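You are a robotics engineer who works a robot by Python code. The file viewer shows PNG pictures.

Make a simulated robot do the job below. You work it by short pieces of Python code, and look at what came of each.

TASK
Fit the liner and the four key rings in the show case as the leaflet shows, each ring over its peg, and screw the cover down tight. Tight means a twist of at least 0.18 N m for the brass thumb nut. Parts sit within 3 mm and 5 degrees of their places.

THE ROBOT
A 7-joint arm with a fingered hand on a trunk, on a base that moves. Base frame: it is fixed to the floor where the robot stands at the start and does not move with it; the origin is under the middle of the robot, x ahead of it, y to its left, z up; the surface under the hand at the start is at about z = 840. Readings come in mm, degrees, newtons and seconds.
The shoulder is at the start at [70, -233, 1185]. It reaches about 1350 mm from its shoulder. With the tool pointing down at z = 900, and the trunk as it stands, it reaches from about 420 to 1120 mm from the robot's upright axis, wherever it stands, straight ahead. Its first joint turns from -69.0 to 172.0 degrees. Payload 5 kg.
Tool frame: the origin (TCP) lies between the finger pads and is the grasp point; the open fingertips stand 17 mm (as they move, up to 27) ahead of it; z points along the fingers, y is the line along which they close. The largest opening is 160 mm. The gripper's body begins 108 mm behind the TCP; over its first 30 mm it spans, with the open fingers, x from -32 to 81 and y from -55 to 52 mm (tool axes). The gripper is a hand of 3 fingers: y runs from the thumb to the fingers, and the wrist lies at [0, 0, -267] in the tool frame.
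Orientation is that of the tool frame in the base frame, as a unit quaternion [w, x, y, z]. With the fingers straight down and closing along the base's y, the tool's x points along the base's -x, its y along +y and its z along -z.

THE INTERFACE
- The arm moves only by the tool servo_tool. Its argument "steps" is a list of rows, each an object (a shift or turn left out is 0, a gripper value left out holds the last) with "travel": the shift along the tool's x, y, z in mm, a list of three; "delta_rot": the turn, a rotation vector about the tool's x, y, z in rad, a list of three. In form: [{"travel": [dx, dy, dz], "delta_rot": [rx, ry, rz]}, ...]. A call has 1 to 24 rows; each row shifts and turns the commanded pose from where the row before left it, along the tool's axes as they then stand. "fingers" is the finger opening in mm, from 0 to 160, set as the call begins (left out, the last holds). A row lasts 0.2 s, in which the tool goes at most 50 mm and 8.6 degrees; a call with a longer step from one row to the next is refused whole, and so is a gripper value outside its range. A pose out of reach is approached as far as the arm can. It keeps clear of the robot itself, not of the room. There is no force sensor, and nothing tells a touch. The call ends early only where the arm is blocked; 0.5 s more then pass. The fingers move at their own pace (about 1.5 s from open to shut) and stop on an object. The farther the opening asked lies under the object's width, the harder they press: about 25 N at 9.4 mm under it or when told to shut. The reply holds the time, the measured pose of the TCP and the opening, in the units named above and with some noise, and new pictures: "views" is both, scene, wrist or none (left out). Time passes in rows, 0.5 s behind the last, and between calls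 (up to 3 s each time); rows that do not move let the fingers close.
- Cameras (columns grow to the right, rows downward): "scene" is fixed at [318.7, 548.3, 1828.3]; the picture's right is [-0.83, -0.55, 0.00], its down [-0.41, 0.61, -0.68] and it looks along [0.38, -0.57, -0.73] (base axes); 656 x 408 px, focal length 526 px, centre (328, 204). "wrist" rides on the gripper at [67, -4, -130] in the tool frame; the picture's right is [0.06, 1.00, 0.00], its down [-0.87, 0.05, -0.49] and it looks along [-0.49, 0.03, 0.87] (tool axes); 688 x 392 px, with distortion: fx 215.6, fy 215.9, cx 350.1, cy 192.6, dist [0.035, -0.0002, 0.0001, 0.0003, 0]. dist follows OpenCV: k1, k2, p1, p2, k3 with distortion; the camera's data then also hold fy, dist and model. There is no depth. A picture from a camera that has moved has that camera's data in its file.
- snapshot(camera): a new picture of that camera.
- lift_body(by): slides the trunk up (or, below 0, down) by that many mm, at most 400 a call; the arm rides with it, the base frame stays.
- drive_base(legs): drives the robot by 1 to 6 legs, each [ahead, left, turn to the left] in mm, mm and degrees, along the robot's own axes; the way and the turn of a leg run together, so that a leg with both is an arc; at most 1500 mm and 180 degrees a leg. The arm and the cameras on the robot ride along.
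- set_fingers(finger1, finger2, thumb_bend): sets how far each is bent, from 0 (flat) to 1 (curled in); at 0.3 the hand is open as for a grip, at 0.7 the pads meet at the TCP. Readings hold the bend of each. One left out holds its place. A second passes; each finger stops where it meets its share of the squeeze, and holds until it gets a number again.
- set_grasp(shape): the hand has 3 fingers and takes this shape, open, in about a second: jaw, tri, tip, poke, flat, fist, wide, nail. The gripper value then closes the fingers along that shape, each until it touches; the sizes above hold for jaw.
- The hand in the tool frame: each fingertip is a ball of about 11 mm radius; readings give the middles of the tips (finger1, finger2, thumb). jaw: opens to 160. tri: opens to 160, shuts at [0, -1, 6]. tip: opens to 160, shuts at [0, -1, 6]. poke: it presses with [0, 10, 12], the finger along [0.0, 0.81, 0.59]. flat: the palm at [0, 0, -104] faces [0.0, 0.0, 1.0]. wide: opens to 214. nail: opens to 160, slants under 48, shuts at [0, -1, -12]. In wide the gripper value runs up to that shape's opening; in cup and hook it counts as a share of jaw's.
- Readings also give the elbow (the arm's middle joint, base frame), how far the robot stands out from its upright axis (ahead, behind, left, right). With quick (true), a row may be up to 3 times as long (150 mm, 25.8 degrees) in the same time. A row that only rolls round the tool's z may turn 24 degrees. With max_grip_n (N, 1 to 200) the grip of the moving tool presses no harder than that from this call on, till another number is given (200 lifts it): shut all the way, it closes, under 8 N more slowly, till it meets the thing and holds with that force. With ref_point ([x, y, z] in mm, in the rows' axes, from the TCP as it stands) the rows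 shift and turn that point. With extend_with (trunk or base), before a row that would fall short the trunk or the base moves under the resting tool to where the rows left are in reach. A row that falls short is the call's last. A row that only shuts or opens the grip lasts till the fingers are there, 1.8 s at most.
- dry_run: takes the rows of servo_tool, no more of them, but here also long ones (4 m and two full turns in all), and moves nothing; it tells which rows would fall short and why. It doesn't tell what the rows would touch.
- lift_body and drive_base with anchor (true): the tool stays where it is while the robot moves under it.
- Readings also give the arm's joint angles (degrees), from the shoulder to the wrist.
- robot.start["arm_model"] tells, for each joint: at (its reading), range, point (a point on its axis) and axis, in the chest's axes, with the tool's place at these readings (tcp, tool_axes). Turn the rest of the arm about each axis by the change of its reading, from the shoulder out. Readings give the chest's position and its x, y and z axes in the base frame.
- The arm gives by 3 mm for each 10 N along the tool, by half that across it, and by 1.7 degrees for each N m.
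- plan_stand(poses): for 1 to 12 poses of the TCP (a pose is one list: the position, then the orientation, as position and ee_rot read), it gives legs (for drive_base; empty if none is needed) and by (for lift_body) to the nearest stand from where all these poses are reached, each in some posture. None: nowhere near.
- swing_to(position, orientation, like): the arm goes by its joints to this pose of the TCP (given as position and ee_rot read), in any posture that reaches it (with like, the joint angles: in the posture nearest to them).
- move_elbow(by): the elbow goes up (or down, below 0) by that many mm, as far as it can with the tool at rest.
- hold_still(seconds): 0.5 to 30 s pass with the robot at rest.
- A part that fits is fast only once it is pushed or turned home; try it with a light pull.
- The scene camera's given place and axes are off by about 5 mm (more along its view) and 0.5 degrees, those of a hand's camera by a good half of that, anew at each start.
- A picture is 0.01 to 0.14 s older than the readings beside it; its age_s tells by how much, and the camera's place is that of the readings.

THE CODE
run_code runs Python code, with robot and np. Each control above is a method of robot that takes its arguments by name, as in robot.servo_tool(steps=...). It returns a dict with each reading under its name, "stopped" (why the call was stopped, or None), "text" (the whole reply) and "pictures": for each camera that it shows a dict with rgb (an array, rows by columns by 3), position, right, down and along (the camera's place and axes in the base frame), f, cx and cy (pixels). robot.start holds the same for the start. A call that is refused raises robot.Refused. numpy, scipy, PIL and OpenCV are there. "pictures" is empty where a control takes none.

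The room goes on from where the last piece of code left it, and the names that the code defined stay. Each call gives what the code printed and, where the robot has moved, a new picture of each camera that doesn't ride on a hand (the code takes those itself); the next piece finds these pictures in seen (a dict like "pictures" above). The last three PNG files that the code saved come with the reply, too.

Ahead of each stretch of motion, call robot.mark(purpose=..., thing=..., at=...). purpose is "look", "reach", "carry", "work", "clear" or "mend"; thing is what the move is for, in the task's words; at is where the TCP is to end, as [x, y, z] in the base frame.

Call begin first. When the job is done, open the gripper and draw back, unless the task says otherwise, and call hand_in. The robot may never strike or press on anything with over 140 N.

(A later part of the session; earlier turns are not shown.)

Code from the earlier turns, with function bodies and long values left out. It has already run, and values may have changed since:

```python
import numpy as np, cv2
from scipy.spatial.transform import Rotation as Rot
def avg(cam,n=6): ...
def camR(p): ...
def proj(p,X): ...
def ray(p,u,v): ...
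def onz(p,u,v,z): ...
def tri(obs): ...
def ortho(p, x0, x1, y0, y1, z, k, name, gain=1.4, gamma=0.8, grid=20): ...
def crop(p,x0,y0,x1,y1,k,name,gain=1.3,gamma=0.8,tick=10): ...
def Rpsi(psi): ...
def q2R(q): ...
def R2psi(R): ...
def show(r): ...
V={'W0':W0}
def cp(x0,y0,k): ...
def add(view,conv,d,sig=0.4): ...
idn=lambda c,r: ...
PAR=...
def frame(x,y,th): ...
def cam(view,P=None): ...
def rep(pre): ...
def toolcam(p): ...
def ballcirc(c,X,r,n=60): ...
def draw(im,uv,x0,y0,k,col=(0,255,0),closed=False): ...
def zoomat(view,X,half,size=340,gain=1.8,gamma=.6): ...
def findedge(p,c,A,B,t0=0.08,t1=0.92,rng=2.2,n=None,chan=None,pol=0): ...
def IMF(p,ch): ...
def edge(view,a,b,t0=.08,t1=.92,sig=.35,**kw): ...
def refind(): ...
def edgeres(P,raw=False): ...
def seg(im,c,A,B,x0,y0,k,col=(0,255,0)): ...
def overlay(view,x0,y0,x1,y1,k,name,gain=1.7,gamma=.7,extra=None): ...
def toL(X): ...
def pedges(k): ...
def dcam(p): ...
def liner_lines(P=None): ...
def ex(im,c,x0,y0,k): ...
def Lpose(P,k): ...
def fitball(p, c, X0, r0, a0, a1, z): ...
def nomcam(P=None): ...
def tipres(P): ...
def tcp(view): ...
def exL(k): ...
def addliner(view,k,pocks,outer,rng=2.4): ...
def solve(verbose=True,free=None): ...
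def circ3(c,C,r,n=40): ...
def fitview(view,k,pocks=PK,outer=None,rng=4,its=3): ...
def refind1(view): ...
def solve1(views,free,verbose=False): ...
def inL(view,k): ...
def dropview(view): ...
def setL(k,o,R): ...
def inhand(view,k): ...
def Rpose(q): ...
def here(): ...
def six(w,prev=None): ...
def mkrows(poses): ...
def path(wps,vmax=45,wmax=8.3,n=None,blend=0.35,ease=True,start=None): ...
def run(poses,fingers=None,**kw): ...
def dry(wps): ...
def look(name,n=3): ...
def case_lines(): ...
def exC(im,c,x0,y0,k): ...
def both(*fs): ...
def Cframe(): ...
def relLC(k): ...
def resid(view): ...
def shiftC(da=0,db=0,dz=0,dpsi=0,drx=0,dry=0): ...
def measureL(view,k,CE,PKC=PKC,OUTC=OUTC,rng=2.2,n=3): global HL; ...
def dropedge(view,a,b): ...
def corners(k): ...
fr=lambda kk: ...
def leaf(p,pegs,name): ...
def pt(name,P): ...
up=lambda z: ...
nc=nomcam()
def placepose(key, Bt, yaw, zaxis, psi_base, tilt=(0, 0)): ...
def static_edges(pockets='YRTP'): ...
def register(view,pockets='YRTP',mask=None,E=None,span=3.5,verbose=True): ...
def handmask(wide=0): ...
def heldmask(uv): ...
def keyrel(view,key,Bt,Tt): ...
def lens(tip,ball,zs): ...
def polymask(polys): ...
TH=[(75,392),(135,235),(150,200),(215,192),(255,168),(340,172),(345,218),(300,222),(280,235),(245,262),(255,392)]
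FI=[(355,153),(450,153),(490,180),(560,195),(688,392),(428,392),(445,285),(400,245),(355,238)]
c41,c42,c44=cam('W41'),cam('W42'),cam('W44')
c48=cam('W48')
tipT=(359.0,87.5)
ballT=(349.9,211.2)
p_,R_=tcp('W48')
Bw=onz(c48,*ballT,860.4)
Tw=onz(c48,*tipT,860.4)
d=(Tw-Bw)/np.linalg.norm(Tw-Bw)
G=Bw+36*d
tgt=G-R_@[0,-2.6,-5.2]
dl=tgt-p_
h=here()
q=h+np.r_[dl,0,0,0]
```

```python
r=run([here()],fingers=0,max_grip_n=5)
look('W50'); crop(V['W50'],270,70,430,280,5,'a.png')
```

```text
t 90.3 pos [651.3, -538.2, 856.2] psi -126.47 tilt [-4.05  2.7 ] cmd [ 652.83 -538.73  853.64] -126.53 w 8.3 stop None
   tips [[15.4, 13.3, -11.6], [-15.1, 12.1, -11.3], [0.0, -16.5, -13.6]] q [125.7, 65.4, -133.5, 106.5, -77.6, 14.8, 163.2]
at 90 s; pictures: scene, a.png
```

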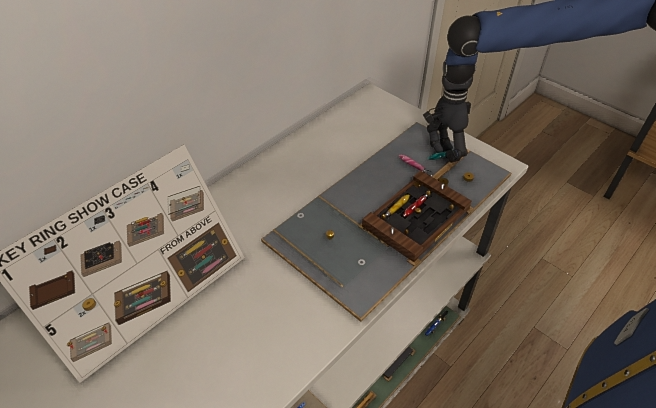

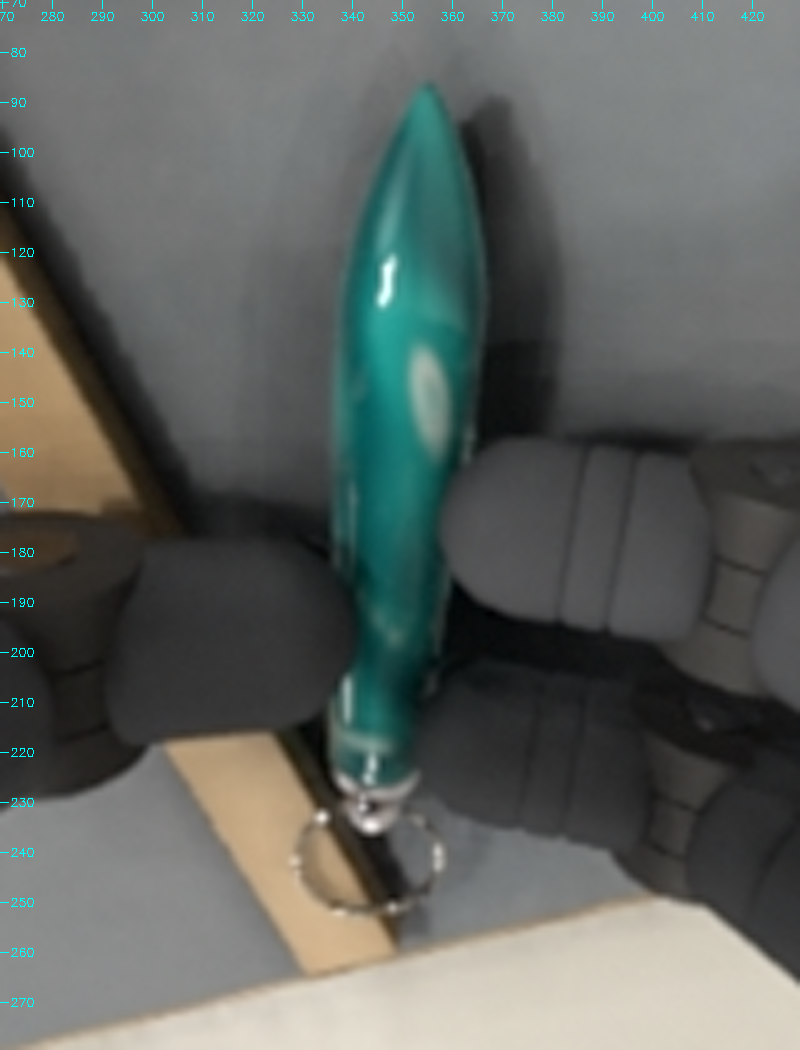

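```python
robot.mark(purpose='carry',thing='teal key ring',at=[598.0,-261.0,873.0])
r=run([up(8),up(16),up(24)])
look('W51'); crop(V['W51'],270,70,430,280,5,'a.png'); crop(V['W51'],320,215,370,265,16,'b.png'); crop(V['W51'],335,70,375,110,12,'c.png')
```

```text
t 91.3 pos [651.2, -537.8, 879.4] psi -126.62 tilt [-3.95  2.75] cmd [ 652.83 -538.73  877.64] -126.53 w 6.8 stop None
   tips [[15.4, 13.3, -11.6], [-15.1, 12.1, -11.3], [-0.8, -16.0, -13.4]] q [127.8, 65.3, -133.3, 106.7, -79.5, 16.0, 163.1]
at 91 s; pictures: scene, a.png, b.png, c.png
```

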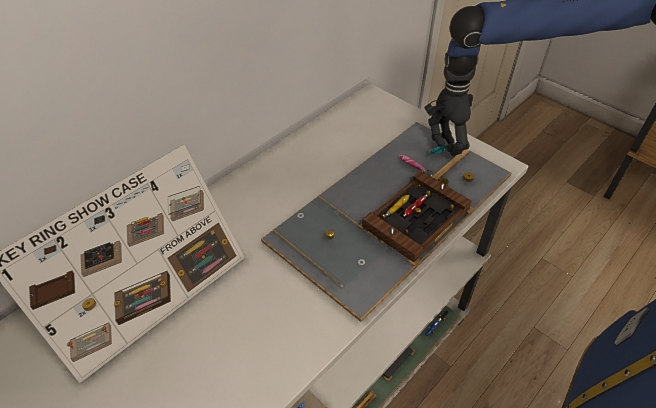

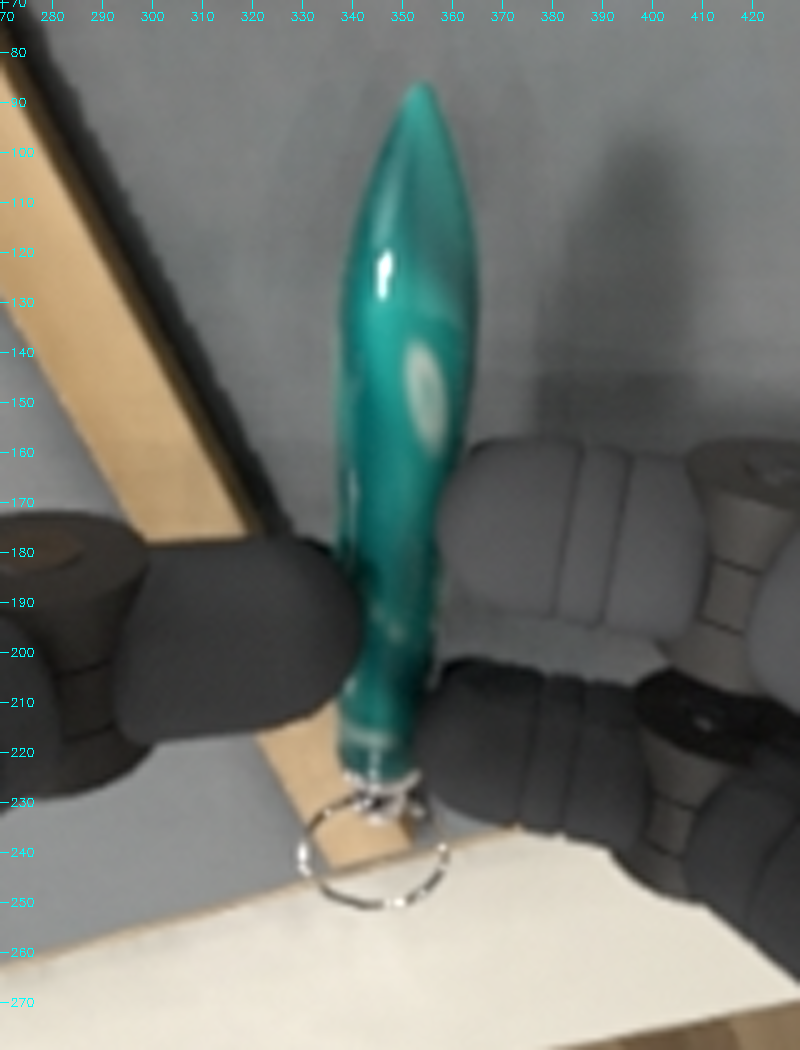

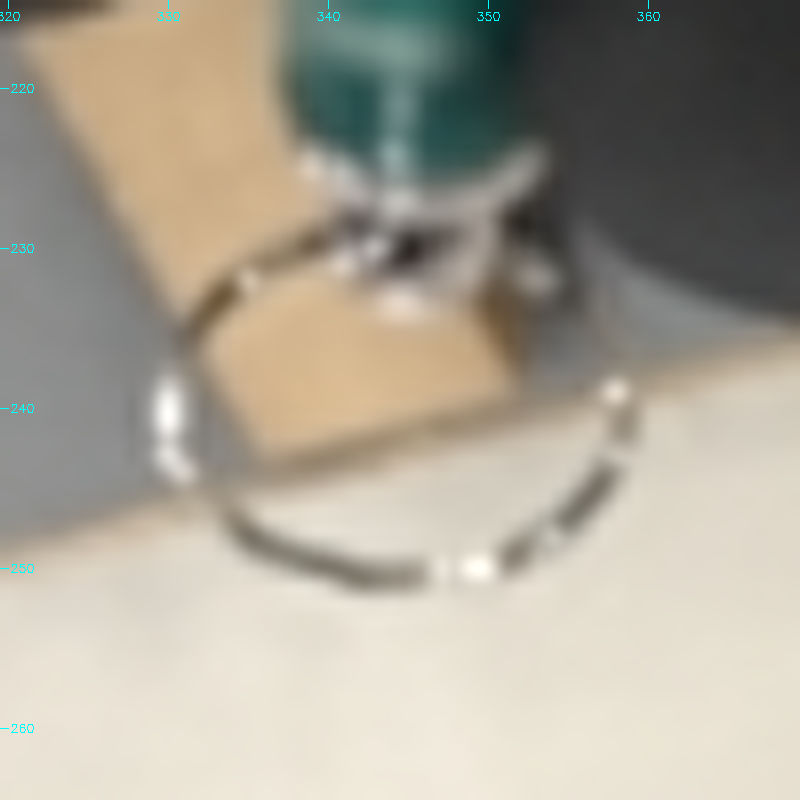

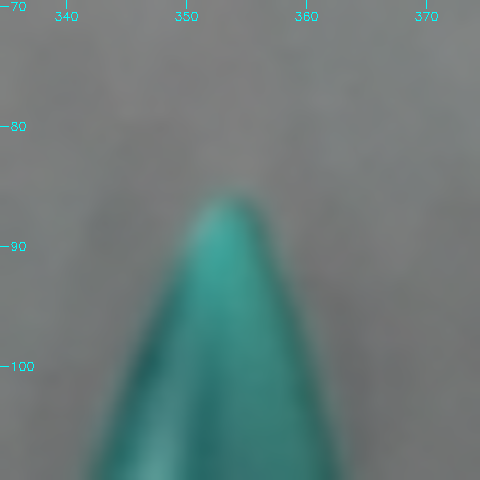

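```python
lens((353.7,85.6),(345.0,230.3),[-7,-6,-5,-4,-3])
BtT=onz(nc,345.0,230.3,-4.3); TtT=onz(nc,353.7,85.6,-5.5)
yaw=np.degrees(np.arctan2(*(BtT-TtT)[1::-1]))%360; print(BtT,TtT,np.linalg.norm(BtT-TtT),yaw)
q=placepose('T',BtT,yaw,877.5,-90); print(q)
h=here()
wps=[[h[0]-3,h[1]+15,925,h[3]+20,4,0],[q[0]+5,q[1]-25,935,q[3]-15,0,0],[q[0],q[1],912,q[3],0,0],[q[0],q[1],886,q[3],0,0]]
dry(wps); ps=path(wps,vmax=35); print(len(ps)); print(ps.round(1))
```

```text
-7 [59.24 -2.76 -7.  ] [-30.49  -2.43  -7.  ] 89.73 yaw 179.79
-6 [59.18 -2.74 -6.  ] [-31.31  -2.4   -6.  ] 90.50 yaw 179.79
-5 [59.13 -2.72 -5.  ] [-32.13  -2.38  -5.  ] 91.26 yaw 179.79
-4 [59.07 -2.7  -4.  ] [-32.96  -2.36  -4.  ] 92.03 yaw 179.79
-3 [59.01 -2.69 -3.  ] [-33.78  -2.34  -3.  ] 92.79 yaw 179.79
[-32.71  -2.37  -4.3 ] [59.15 -2.73 -5.5 ] 91.87302406924131 179.7712232447023
[ 596.63 -259.79  873.2    79.84    0.      0.  ]
every row is in reach
27
[[ 652.2 -535.7  887.3 -122.5    4.8    0. ]
 [ 651.  -529.6  906.5 -114.3    4.4    0. ]
 [ 649.2 -520.9  916.2 -106.2    4.1    0. ]
 [ 647.2 -510.5  920.1  -98.1    3.9    0. ]
 [ 645.  -499.7  922.7  -90.     3.7    0. ]
 [ 642.8 -488.8  924.5  -81.8    3.4    0. ]
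 [ 640.5 -477.7  925.9  -73.7    3.2    0. ]
 [ 638.3 -466.5  926.9  -65.6    3.1    0. ]
 [ 636.  -455.3  927.7  -57.5    2.9    0. ]
 [ 633.7 -444.   928.3  -49.3    2.7    0. ]
 [ 631.5 -432.7  928.8  -41.2    2.5    0. ]
 [ 629.2 -421.3  929.3  -33.1    2.3    0. ]
 [ 626.9 -410.   929.8  -25.     2.1    0. ]
 [ 624.6 -398.7  930.2  -16.8    1.9    0. ]
 [ 622.3 -387.4  930.7   -8.7    1.7    0. ]
 [ 620.  -376.   931.2   -0.6    1.5    0. ]
 [ 617.7 -364.7  931.6    7.5    1.3    0. ]
 [ 615.5 -353.3  932.1   15.7    1.1    0. ]
 [ 613.2 -342.   932.4   23.8    1.     0. ]
 [ 610.9 -330.6  932.5   31.9    0.8    0. ]
 [ 608.6 -319.2  932.5   40.     0.6    0. ]
 [ 606.3 -307.7  932.3   48.2    0.4    0. ]
 [ 603.9 -296.2  931.6   56.3    0.2    0. ]
 [ 601.6 -284.5  930.1   64.4    0.1    0. ]
 [ 599.1 -271.9  923.2   72.5    0.     0. ]
 [ 596.6 -259.8  903.1   79.8    0.     0. ]
 [ 596.6 -259.8  886.    79.8    0.     0. ]]
at 91 s; pictures: scene
```

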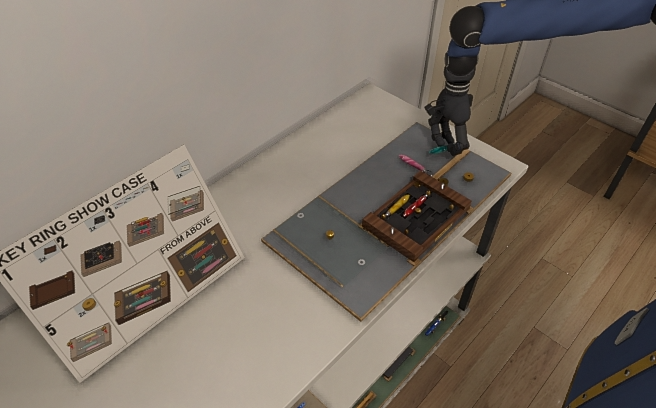

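```python
qTp=q.copy()
robot.mark(purpose='carry',thing='teal key ring',at=[float(v) for v in q[:3]])
ps1=path([[h[0]-3,h[1]+15,925,h[3]+20,4,0],[q[0]+5,q[1]-25,932,q[3]-15,0,0],[q[0],q[1],915,q[3],0,0],[q[0],q[1],884,q[3],0,0]],vmax=22)
print(len(ps1))
r=run(ps1)
look('W52')
KEYT=[(333,80),(370,80),(370,215),(362,255),(326,255)]
nailmaskT=polymask([TH,FI,KEYT])
register('W52',pockets='P',mask=nailmaskT); keyrel('W52','T',BtT,TtT)
overlay('W52',220,10,570,330,3,'a.png',extra=both(exL('@11'),exC))
crop(V['W52'],310,75,400,275,5,'b.png')
```

```text
28
t 97.9 pos [596.5, -257.5, 885.6] psi 79.61 tilt [-0.1  -0.23] cmd [ 596.63 -259.79  884.  ] 79.84 w 6.0 stop None
   tips [[15.4, 13.3, -11.6], [-14.6, 13.2, -12.0], [-0.8, -16.0, -13.4]] q [124.7, 45.8, -126.9, 129.2, -67.6, 11.4, -1.9]
W52 coarse [0.5 0.  0. ] edges 15 rms 0.35 tcp [ 595.58 -259.15  886.27] off [-1.05  0.64  2.27] psi 79.66
ball [-57.43 -19.99  18.4 ] tip [ 34.43 -20.33  19.9 ] yaw -0.21 -> da 0.43 db 1.11 tcp above liner 14.12
at 98 s; pictures: scene, a.png, b.png
```

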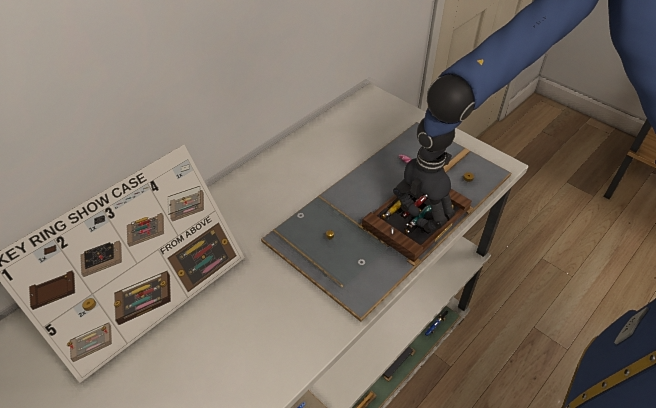

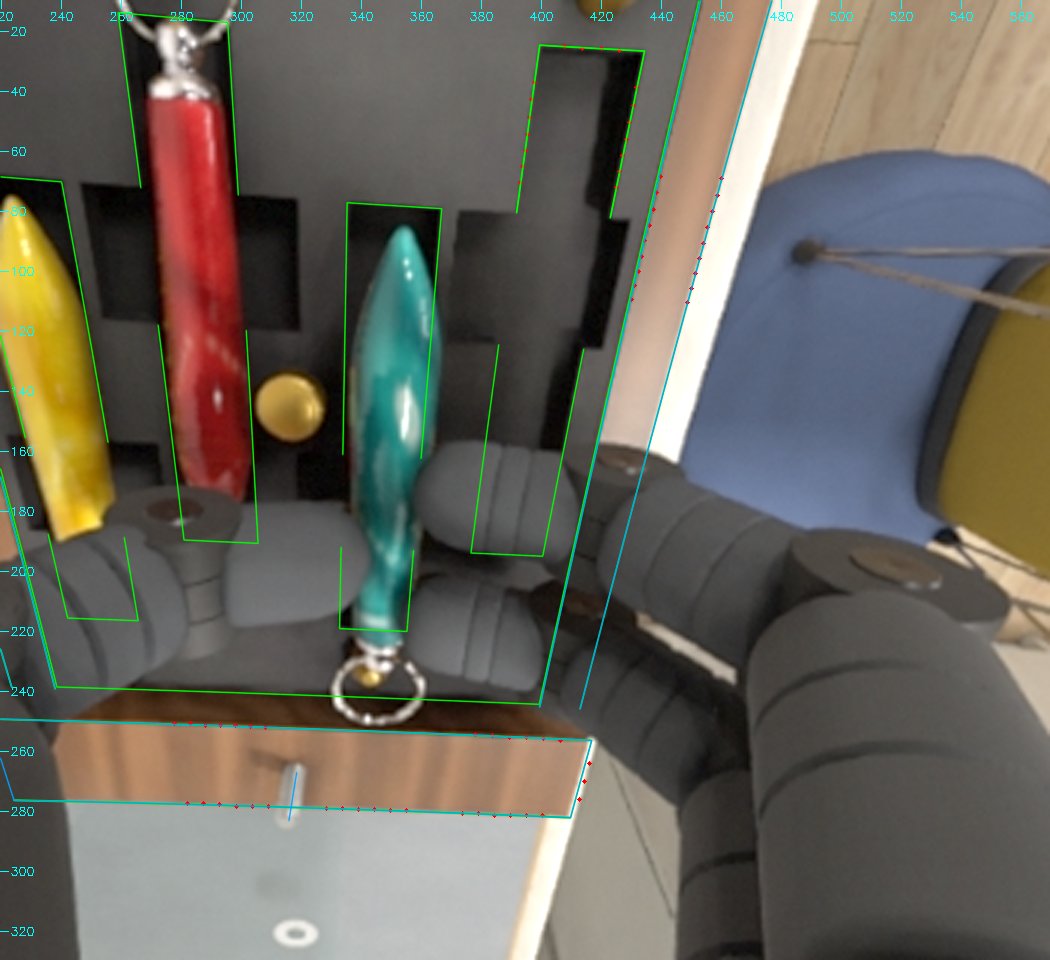

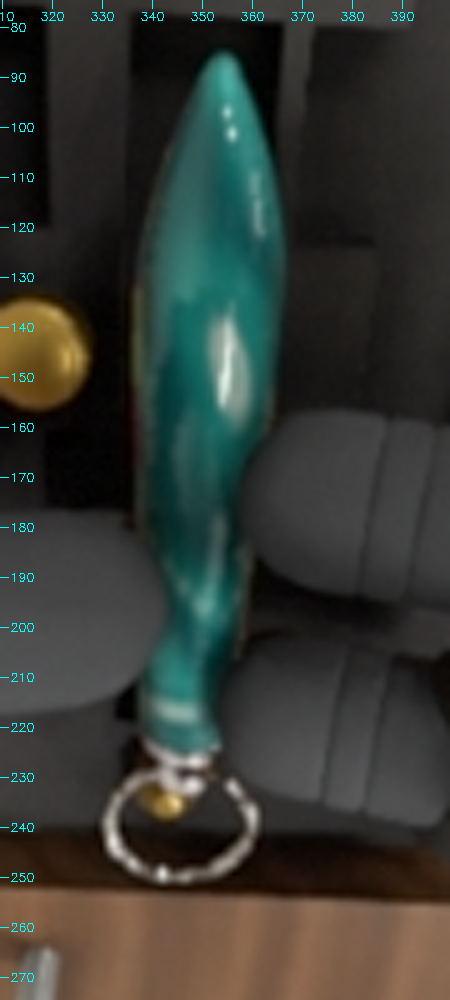

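```python
BtT=onz(nc,345.9,229.6,-3.6); TtT=onz(nc,354.4,84.8,-5.0); print(BtT,TtT,np.linalg.norm(BtT-TtT))
da,db,dp=keyrel('W52','T',BtT,TtT)
q1=shiftC(da,db+.2,-4,dp); q=shiftC(da,db+.2,-11.5,dp)
r=run(path([q1,q],vmax=6,n=3))
look('W53')
register('W53',pockets='P',mask=nailmaskT); keyrel('W53','T',BtT,TtT)
overlay('W53',220,10,570,330,3,'a.png',extra=both(exL('@11'),exC))
crop(V['W53'],310,75,400,275,5,'b.png')
```

```text
[-32.61  -1.74  -3.6 ] [59.49 -2.4  -5.  ] 92.12061129765684
ball [-57.33 -20.61  17.71] tip [ 34.77 -20.66  19.41] yaw -0.03 -> da 0.33 db 1.63 tcp above liner 14.12
t 98.9 pos [597.3, -257.5, 875.5] psi 79.61 tilt [ 0.06 -0.25] cmd [ 598.38 -260.43  872.5 ] 79.87 w 6.0 stop None
   tips [[15.4, 13.3, -11.6], [-14.6, 13.2, -12.0], [-0.8, -16.0, -13.4]] q [123.5, 45.7, -127.1, 128.8, -67.2, 10.3, -2.1]
W53 coarse [0. 0. 0.] edges 16 rms 0.12 tcp [ 597.63 -258.94  875.8 ] off [-0.75  1.49  3.3 ] psi 79.72
ball [-57.91 -18.71   7.28] tip [ 34.2  -18.65   8.89] yaw 0.03 -> da 0.91 db -0.31 tcp above liner 3.66
at 99 s; pictures: scene, a.png, b.png
```

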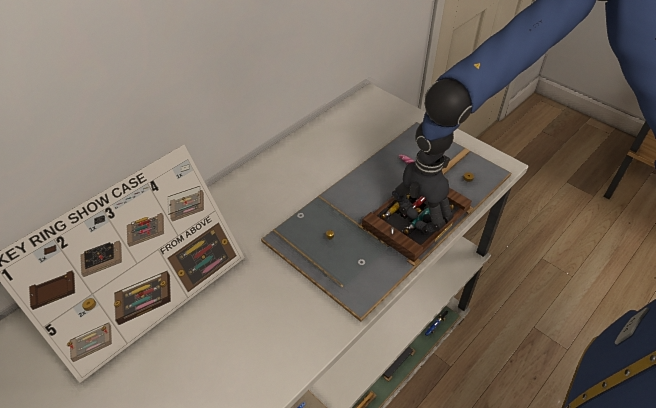

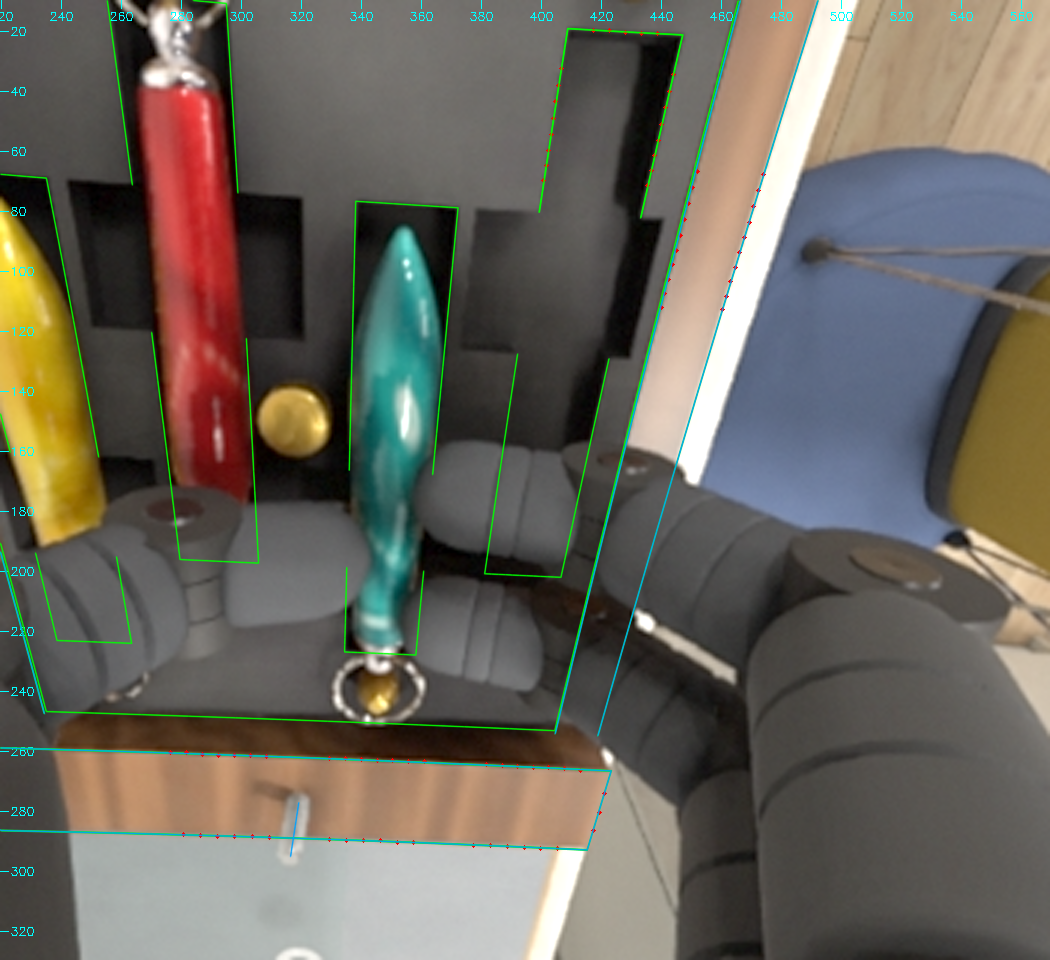

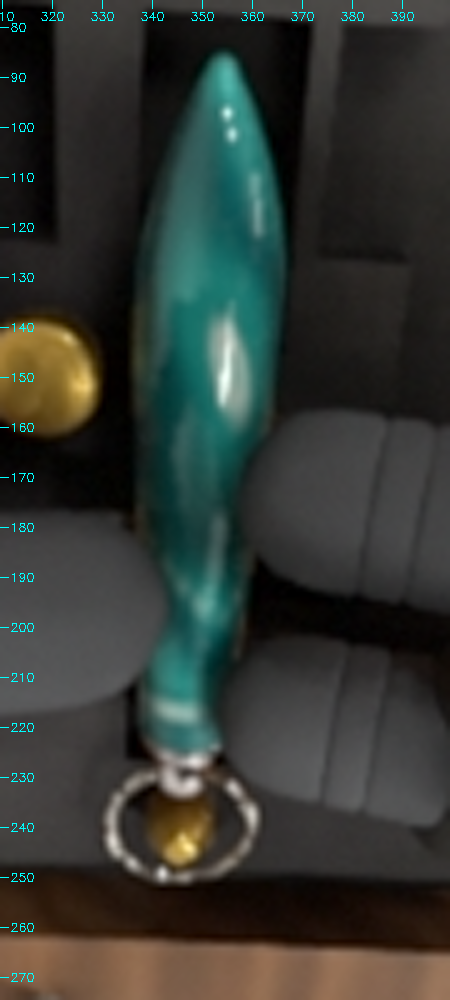

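```python
r=run([shiftC(0.8,-0.2,-1.5),shiftC(0.8,-0.2,-3.0)])
robot.mark(purpose='clear',thing='teal key ring',at=[float(v) for v in here()[:3]+[0,0,50]])
r=run([here()],fingers=23)
look('W54'); register('W54',pockets='P',mask=nailmaskT)
overlay('W54',220,10,570,330,3,'a.png',extra=both(exL('@11'),exC))
crop(V['W54'],310,75,400,275,5,'b.png')
```

```text
t 99.5 pos [596.6, -258.3, 873.8] psi 79.61 tilt [-0.1  -0.23] cmd [ 598.04 -261.19  869.5 ] 79.87 w 6.0 stop None
   tips [[15.4, 13.3, -11.6], [-14.6, 13.2, -12.0], [-0.8, -16.0, -13.4]] q [123.3, 45.8, -127.2, 128.8, -67.1, 10.1, -2.2]
t 100.7 pos [596.7, -258.3, 874.1] psi 79.61 tilt [ 0.06 -0.25] cmd [ 598.04 -261.19  869.5 ] 79.87 w 21.5 stop None
   tips [[15.1, 22.9, -11.9], [-15.7, 22.2, -10.9], [0.3, -23.3, -12.6]] q [123.3, 45.8, -127.2, 128.8, -67.1, 10.0, -2.2]
W54 coarse [-0.5  1.   1. ] edges 16 rms 0.12 tcp [ 597.72 -260.01  873.3 ] off [-0.33  1.18  3.8 ] psi 79.70
at 101 s; pictures: scene, a.png, b.png
```

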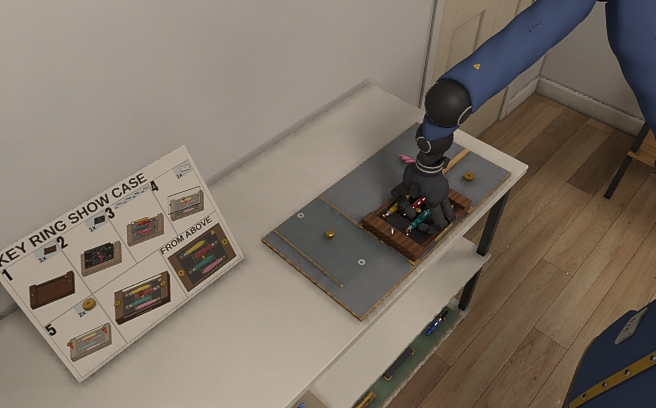

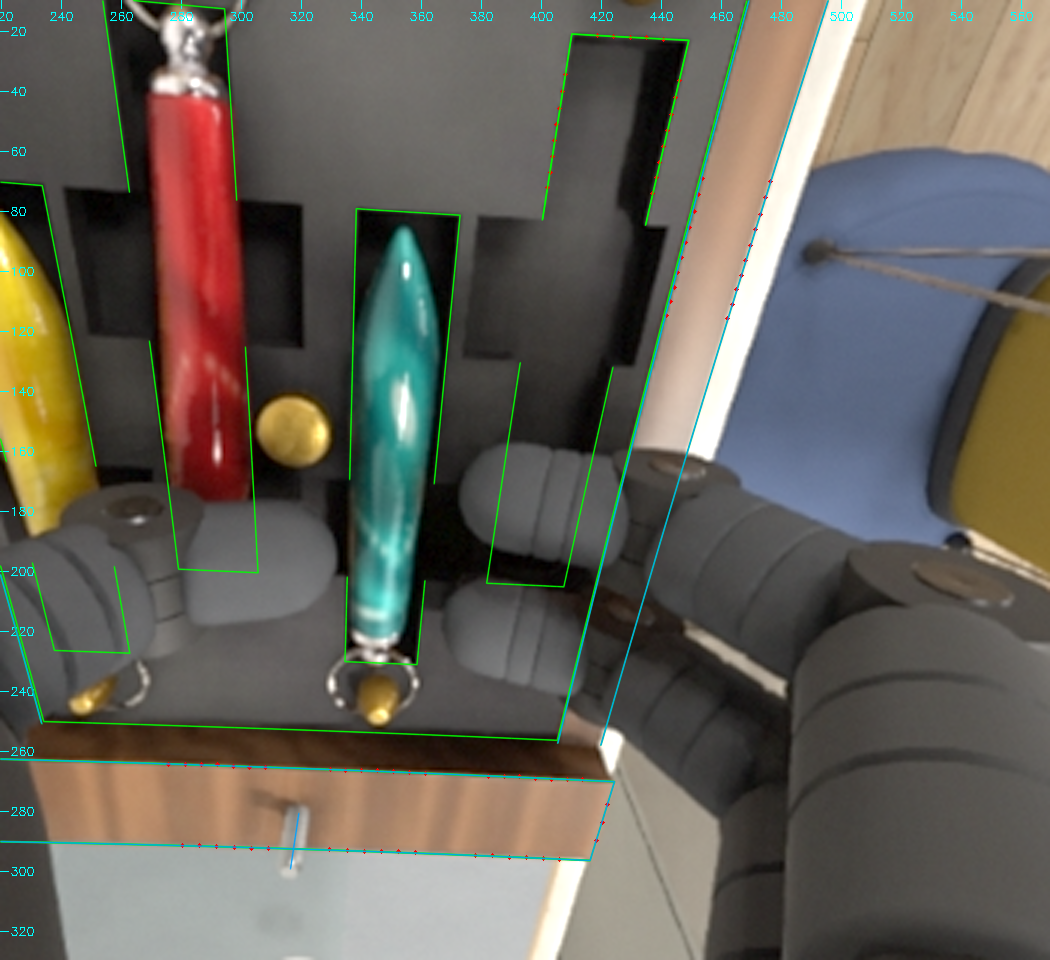

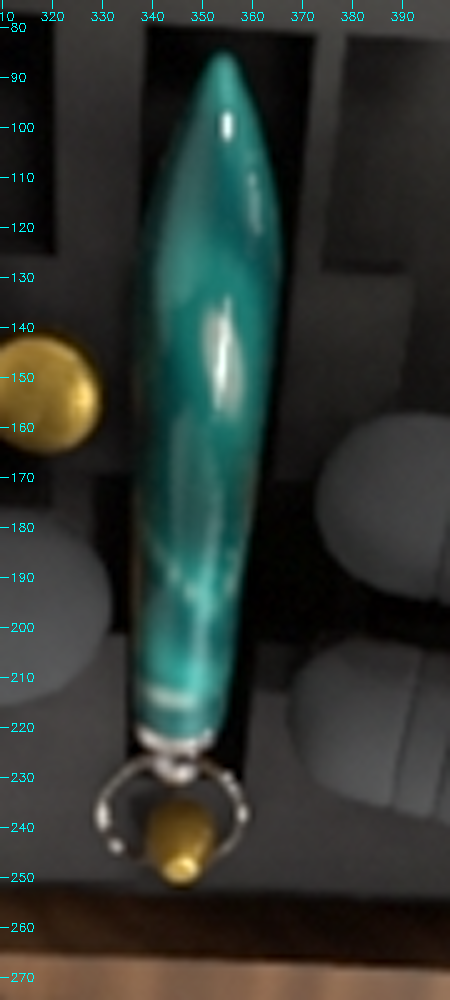

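```python
crop(V['W48'],250,0,330,75,8,'a.png'); crop(V['W41'],400,30,460,80,8,'b.png')
Bw=onz(c48,293.5,31.5,859.0); Tw=onz(c41,436.5,65.5,859.5); d=Bw-Tw; print(Bw,Tw,np.linalg.norm(d)); 
psiP=(np.degrees(np.arctan2(d[1],d[0]))-180+180)%360-180; d/=np.linalg.norm(d); G=Bw-33*d; print(psiP,G)
```

```text
[ 666.44 -447.28  859.  ] [ 758.41 -460.69  859.5 ] 92.93750509856066
-8.294933731689724 [ 699.1  -452.04  859.18]
at 101 s; pictures: a.png, b.png
```

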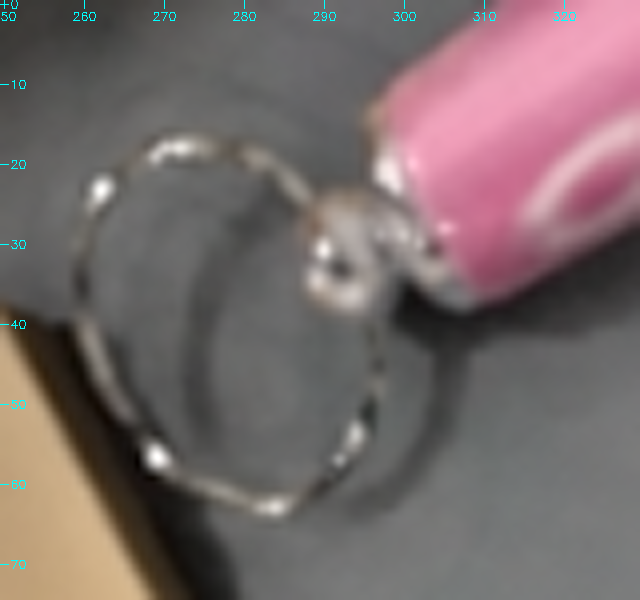

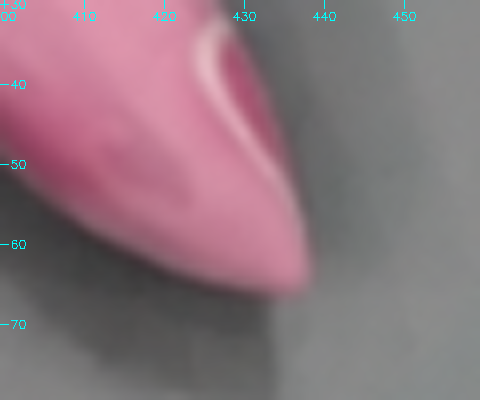

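```python
qP=np.r_[0,0,0,psiP,0,0]; qP[:3]=G-Rpose(qP)@[0,-1.0,-6.5]; print(qP)
h=here()
r=run([h+[0,0,7,0,0,0],h+[0,0,25,0,0,0],h+[4,-8,45,-3,0,0],h+[12,-22,57,-10,0,0]])
look('W55')
robot.mark(purpose='reach',thing='pink key ring',at=[float(v) for v in qP[:3]])
ps=path([[qP[0]-8,qP[1]+15,930,psiP+8,0,0],[qP[0],qP[1],882,psiP,0,0]],vmax=35); print(len(ps))
r=run(ps,fingers=26)
look('W56'); crop(V['W55'],180,0,520,330,3,'a.png'); crop(V['W56'],200,60,500,340,3,'b.png')
```

```text
[ 699.24 -451.05  852.68   -8.29    0.      0.  ]
t 102.0 pos [609.2, -280.8, 928.6] psi 69.54 tilt [0.06 0.32] cmd [ 610.04 -283.19  926.5 ] 69.87 w 21.6 stop None
   tips [[15.1, 22.9, -11.9], [-15.7, 22.2, -10.9], [-0.3, -23.9, -13.6]] q [128.4, 48.5, -125.8, 127.2, -70.8, 15.8, 4.1]
11
t 104.6 pos [695.9, -448.9, 884.7] psi -8.26 tilt [-0.33  0.25] cmd [ 699.24 -451.05  882.  ] -8.29 w 25.1 stop None
   tips [[15.3, 23.4, -11.1], [-15.4, 24.0, -10.1], [1.2, -24.8, -13.2]] q [124.7, 57.0, -130.4, 109.5, -74.4, 13.6, 56.2]
at 105 s; pictures: scene, a.png, b.png
```

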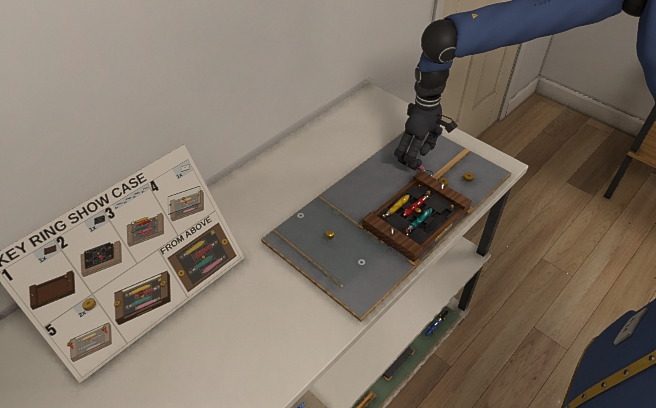

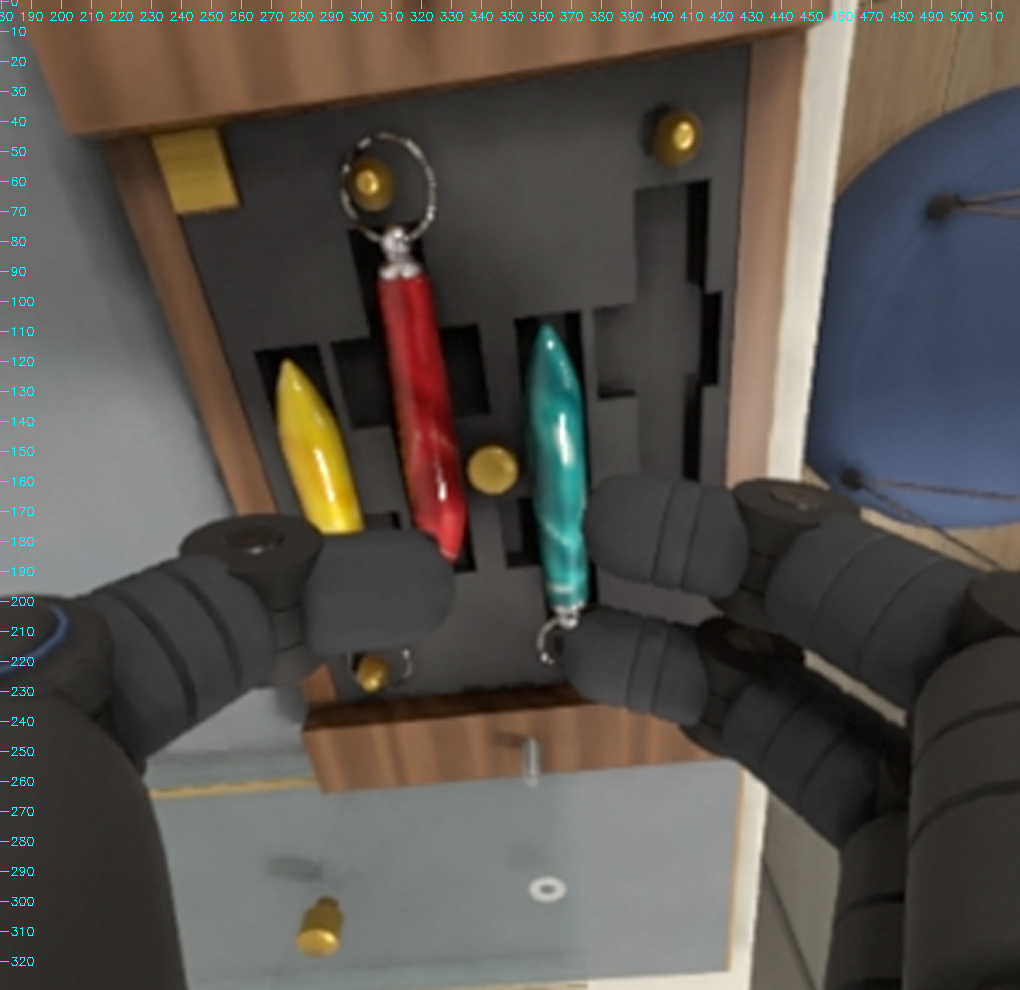

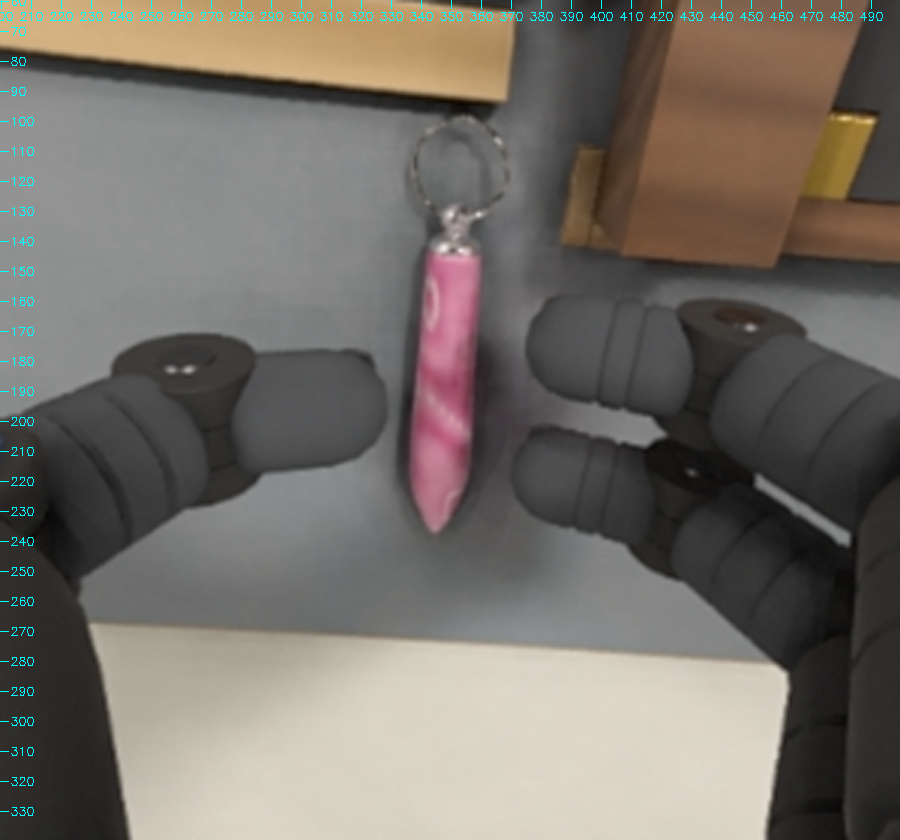

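```python
TH2=[(75,392),(120,235),(140,195),(205,190),(240,168),(335,172),(338,218),(290,222),(270,235),(245,262),(255,392)]
FI2=[(368,153),(470,153),(500,180),(580,195),(688,392),(428,392),(445,285),(410,248),(362,238)]
openmask=polymask([TH2,FI2])
register('W55',pockets='P',mask=openmask)
overlay('W55',200,0,480,280,4,'a.png',extra=both(exL('@11'),exC))
crop(V['W55'],285,35,345,105,12,'b.png'); crop(V['W55'],260,100,390,235,7,'c.png')
```

```text
W55 coarse [-1.  -0.5 -2. ] edges 18 rms 0.19 tcp [ 608.63 -282.26  928.74] off [-1.41  0.93  2.24] psi 69.62
at 105 s; pictures: a.png, b.png, c.png
```

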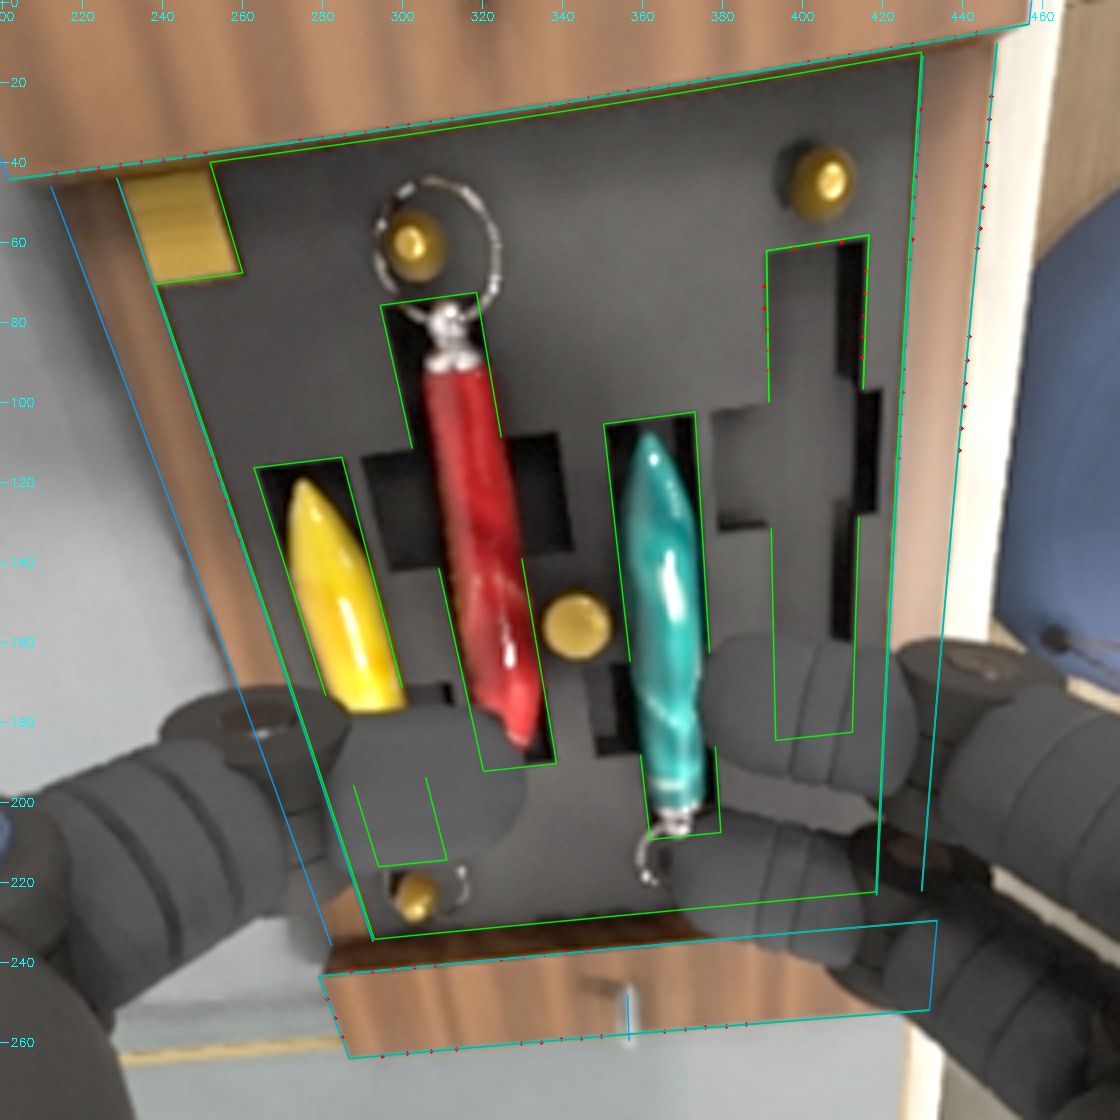

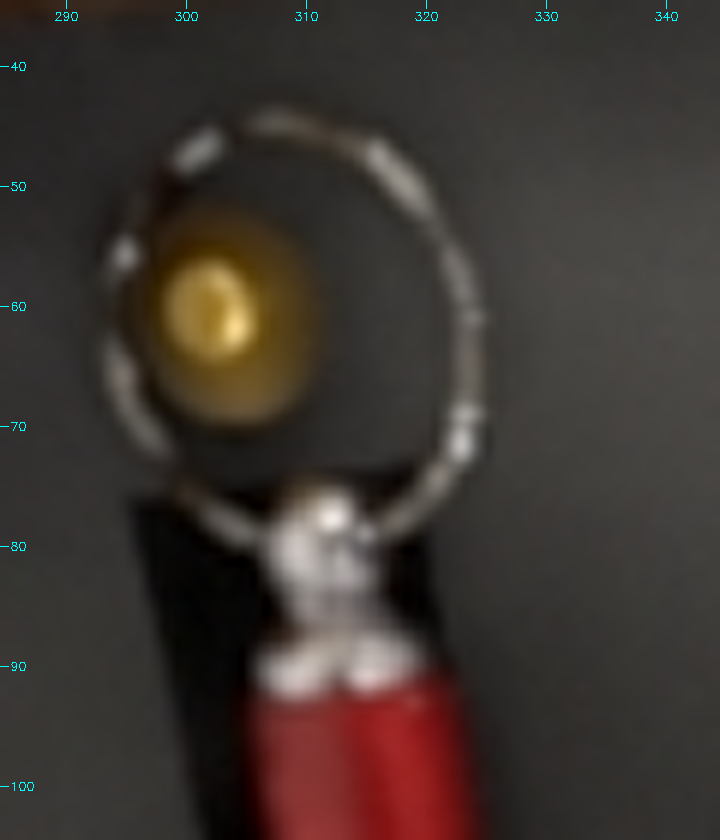

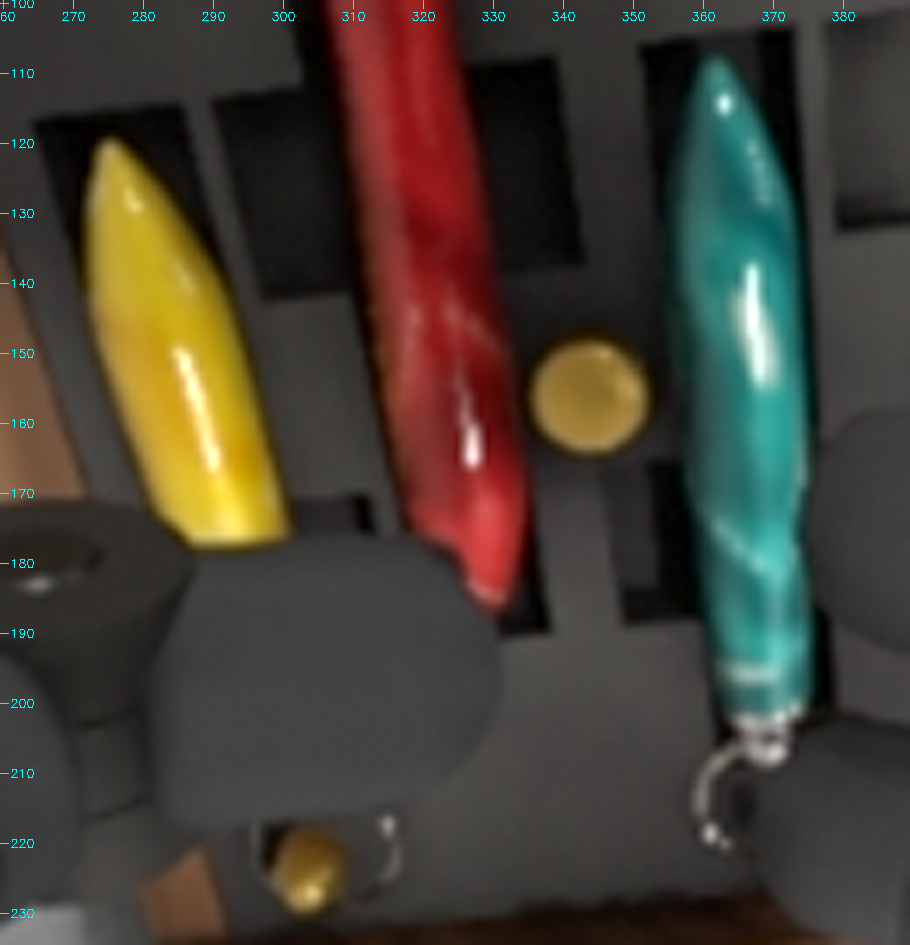

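```python
from scipy.optimize import least_squares
oL,RL=Lpose(PAR,'@11')
def keymodel(x,s,rr,off,Lk):
    Bc=np.array(x[:3]); Rk=Rot.from_euler('ZYX',np.radians([x[3]+(0 if s>0 else 180),-x[4],x[5]])).as_matrix()
    t=np.linspace(0,2*np.pi,181); ring=Bc+(np.c_[off+rr*np.cos(t),rr*np.sin(t),0*t])@Rk.T
    return [oL+P@RL.T for P in (Bc,Bc-Lk*Rk[:,0],ring)]
def polyd(uv,pts):
    out=[]
    for q in pts:
        a=uv[:-1];b=uv[1:];d=b-a;t=np.clip(((q-a)*d).sum(1)/(d*d).sum(1),0,1);e=a+d*t[:,None]-q;i=np.argmin((e*e).sum(1))
        out.append(np.linalg.norm(e[i])*np.sign(d[i,0]*e[i,1]-d[i,1]*e[i,0]))
    return np.array(out)
def keyfit(obs,s,b0,rr=10.6,off=10.2,Lk=92.3,free=False,x0=None,zaxis=None):
    def res(x):
        r_,o_,L_=(x[6:9] if free else (rr,off,Lk)); Bw,Tw,Rg=keymodel(x,s,r_,o_,L_); e=[]
        for view,ball,tip,ring in obs:
            c=cam(view)
            if ball is not None: e+=list(proj(c,Bw)-ball)
            if tip is not None: e+=list(proj(c,Tw)-tip)
            if len(ring): e+=list(polyd(proj(c,Rg),np.array(ring)))
        if free: e+=[(x[2]-.7)*3,x[4]*3,x[5]*.5]
        if zaxis is not None: e+=[(x[2]-68*np.sin(np.radians(x[4]))-zaxis)*2]
        return np.array(e)
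    x0=list(x0 or [s*57,b0,.7,0,0,0])+([rr,off,Lk] if free else [])
    so=least_squares(res,x0); J=so.jac; cov=np.linalg.pinv(J.T@J)*max(np.mean(so.fun**2),.09)
    print('a,b,z,yaw,pitch,roll',so.x.round(2),'sd',np.sqrt(np.diag(cov)).round(2),'rms %.2f'%np.sqrt(np.mean(so.fun**2))); return so.x
K47=cp(310,100,6)
ring47=[K47(*p_) for p_ in [(152,190),(158,160),(172,128),(205,100),(260,80),(310,92),(358,130),(372,160),(368,228),(350,265),(312,297),(185,280),(165,252)]]
xx=keyfit([('W47',K47(250,310),K47(192,972),ring47)],1,19,free=True)
K55=cp(285,35,12)
ring55=[K55(*p_) for p_ in [(270,120),(378,157),(415,200),(455,265),(472,320),(468,400),(460,445),(430,490),(385,525),(230,533),(150,445),(120,370),(123,255),(197,153)]]
for r0 in (-25,25):
    keyfit([('W55',K55(322,548),cp(260,100,7)(497,615),ring55)],1,19,rr=xx[6],off=xx[7],Lk=xx[8],x0=[57,17,3,0,2,r0])
    keyfit([('W55',K55(322,548),cp(260,100,7)(497,615),ring55)],1,19,rr=xx[6],off=xx[7],Lk=xx[8],x0=[57,17,3,0,2,r0],zaxis=0.5)
```

```text
a,b,z,yaw,pitch,roll [57.18 18.06  0.7   0.01 -0.    0.16 10.57 10.77 91.59] sd [0.19 0.06 0.1  0.14 0.1  0.58 0.05 0.2  0.42] rms 0.21
a,b,z,yaw,pitch,roll [57.33 16.16 -1.28 -1.08  0.86  1.38] sd [0.09 0.17 1.26 0.2  0.88 5.6 ] rms 0.30
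a,b,z,yaw,pitch,roll [57.29 15.75  1.78 -1.15  1.25 -4.97] sd [0.12 0.23 1.48 0.3  1.22 4.04] rms 0.45
a,b,z,yaw,pitch,roll [57.33 16.16 -1.28 -1.08  0.86  1.38] sd [0.09 0.17 1.26 0.2  0.88 5.6 ] rms 0.30
a,b,z,yaw,pitch,roll [57.23 15.35  2.77 -1.47  2.08 24.41] sd [0.14 0.3  1.6  0.34 1.32 3.91] rms 0.48
at 105 s; pictures: none, as the robot has not moved
```

```python
crop(V['W56'],0,0,688,392,2,'a.png',tick=20)
crop(V['W54'],245,0,315,60,12,'b.png')
crop(V['W56'],325,90,385,245,6,'c.png')
```

```text
at 105 s; pictures: a.png, b.png, c.png
```

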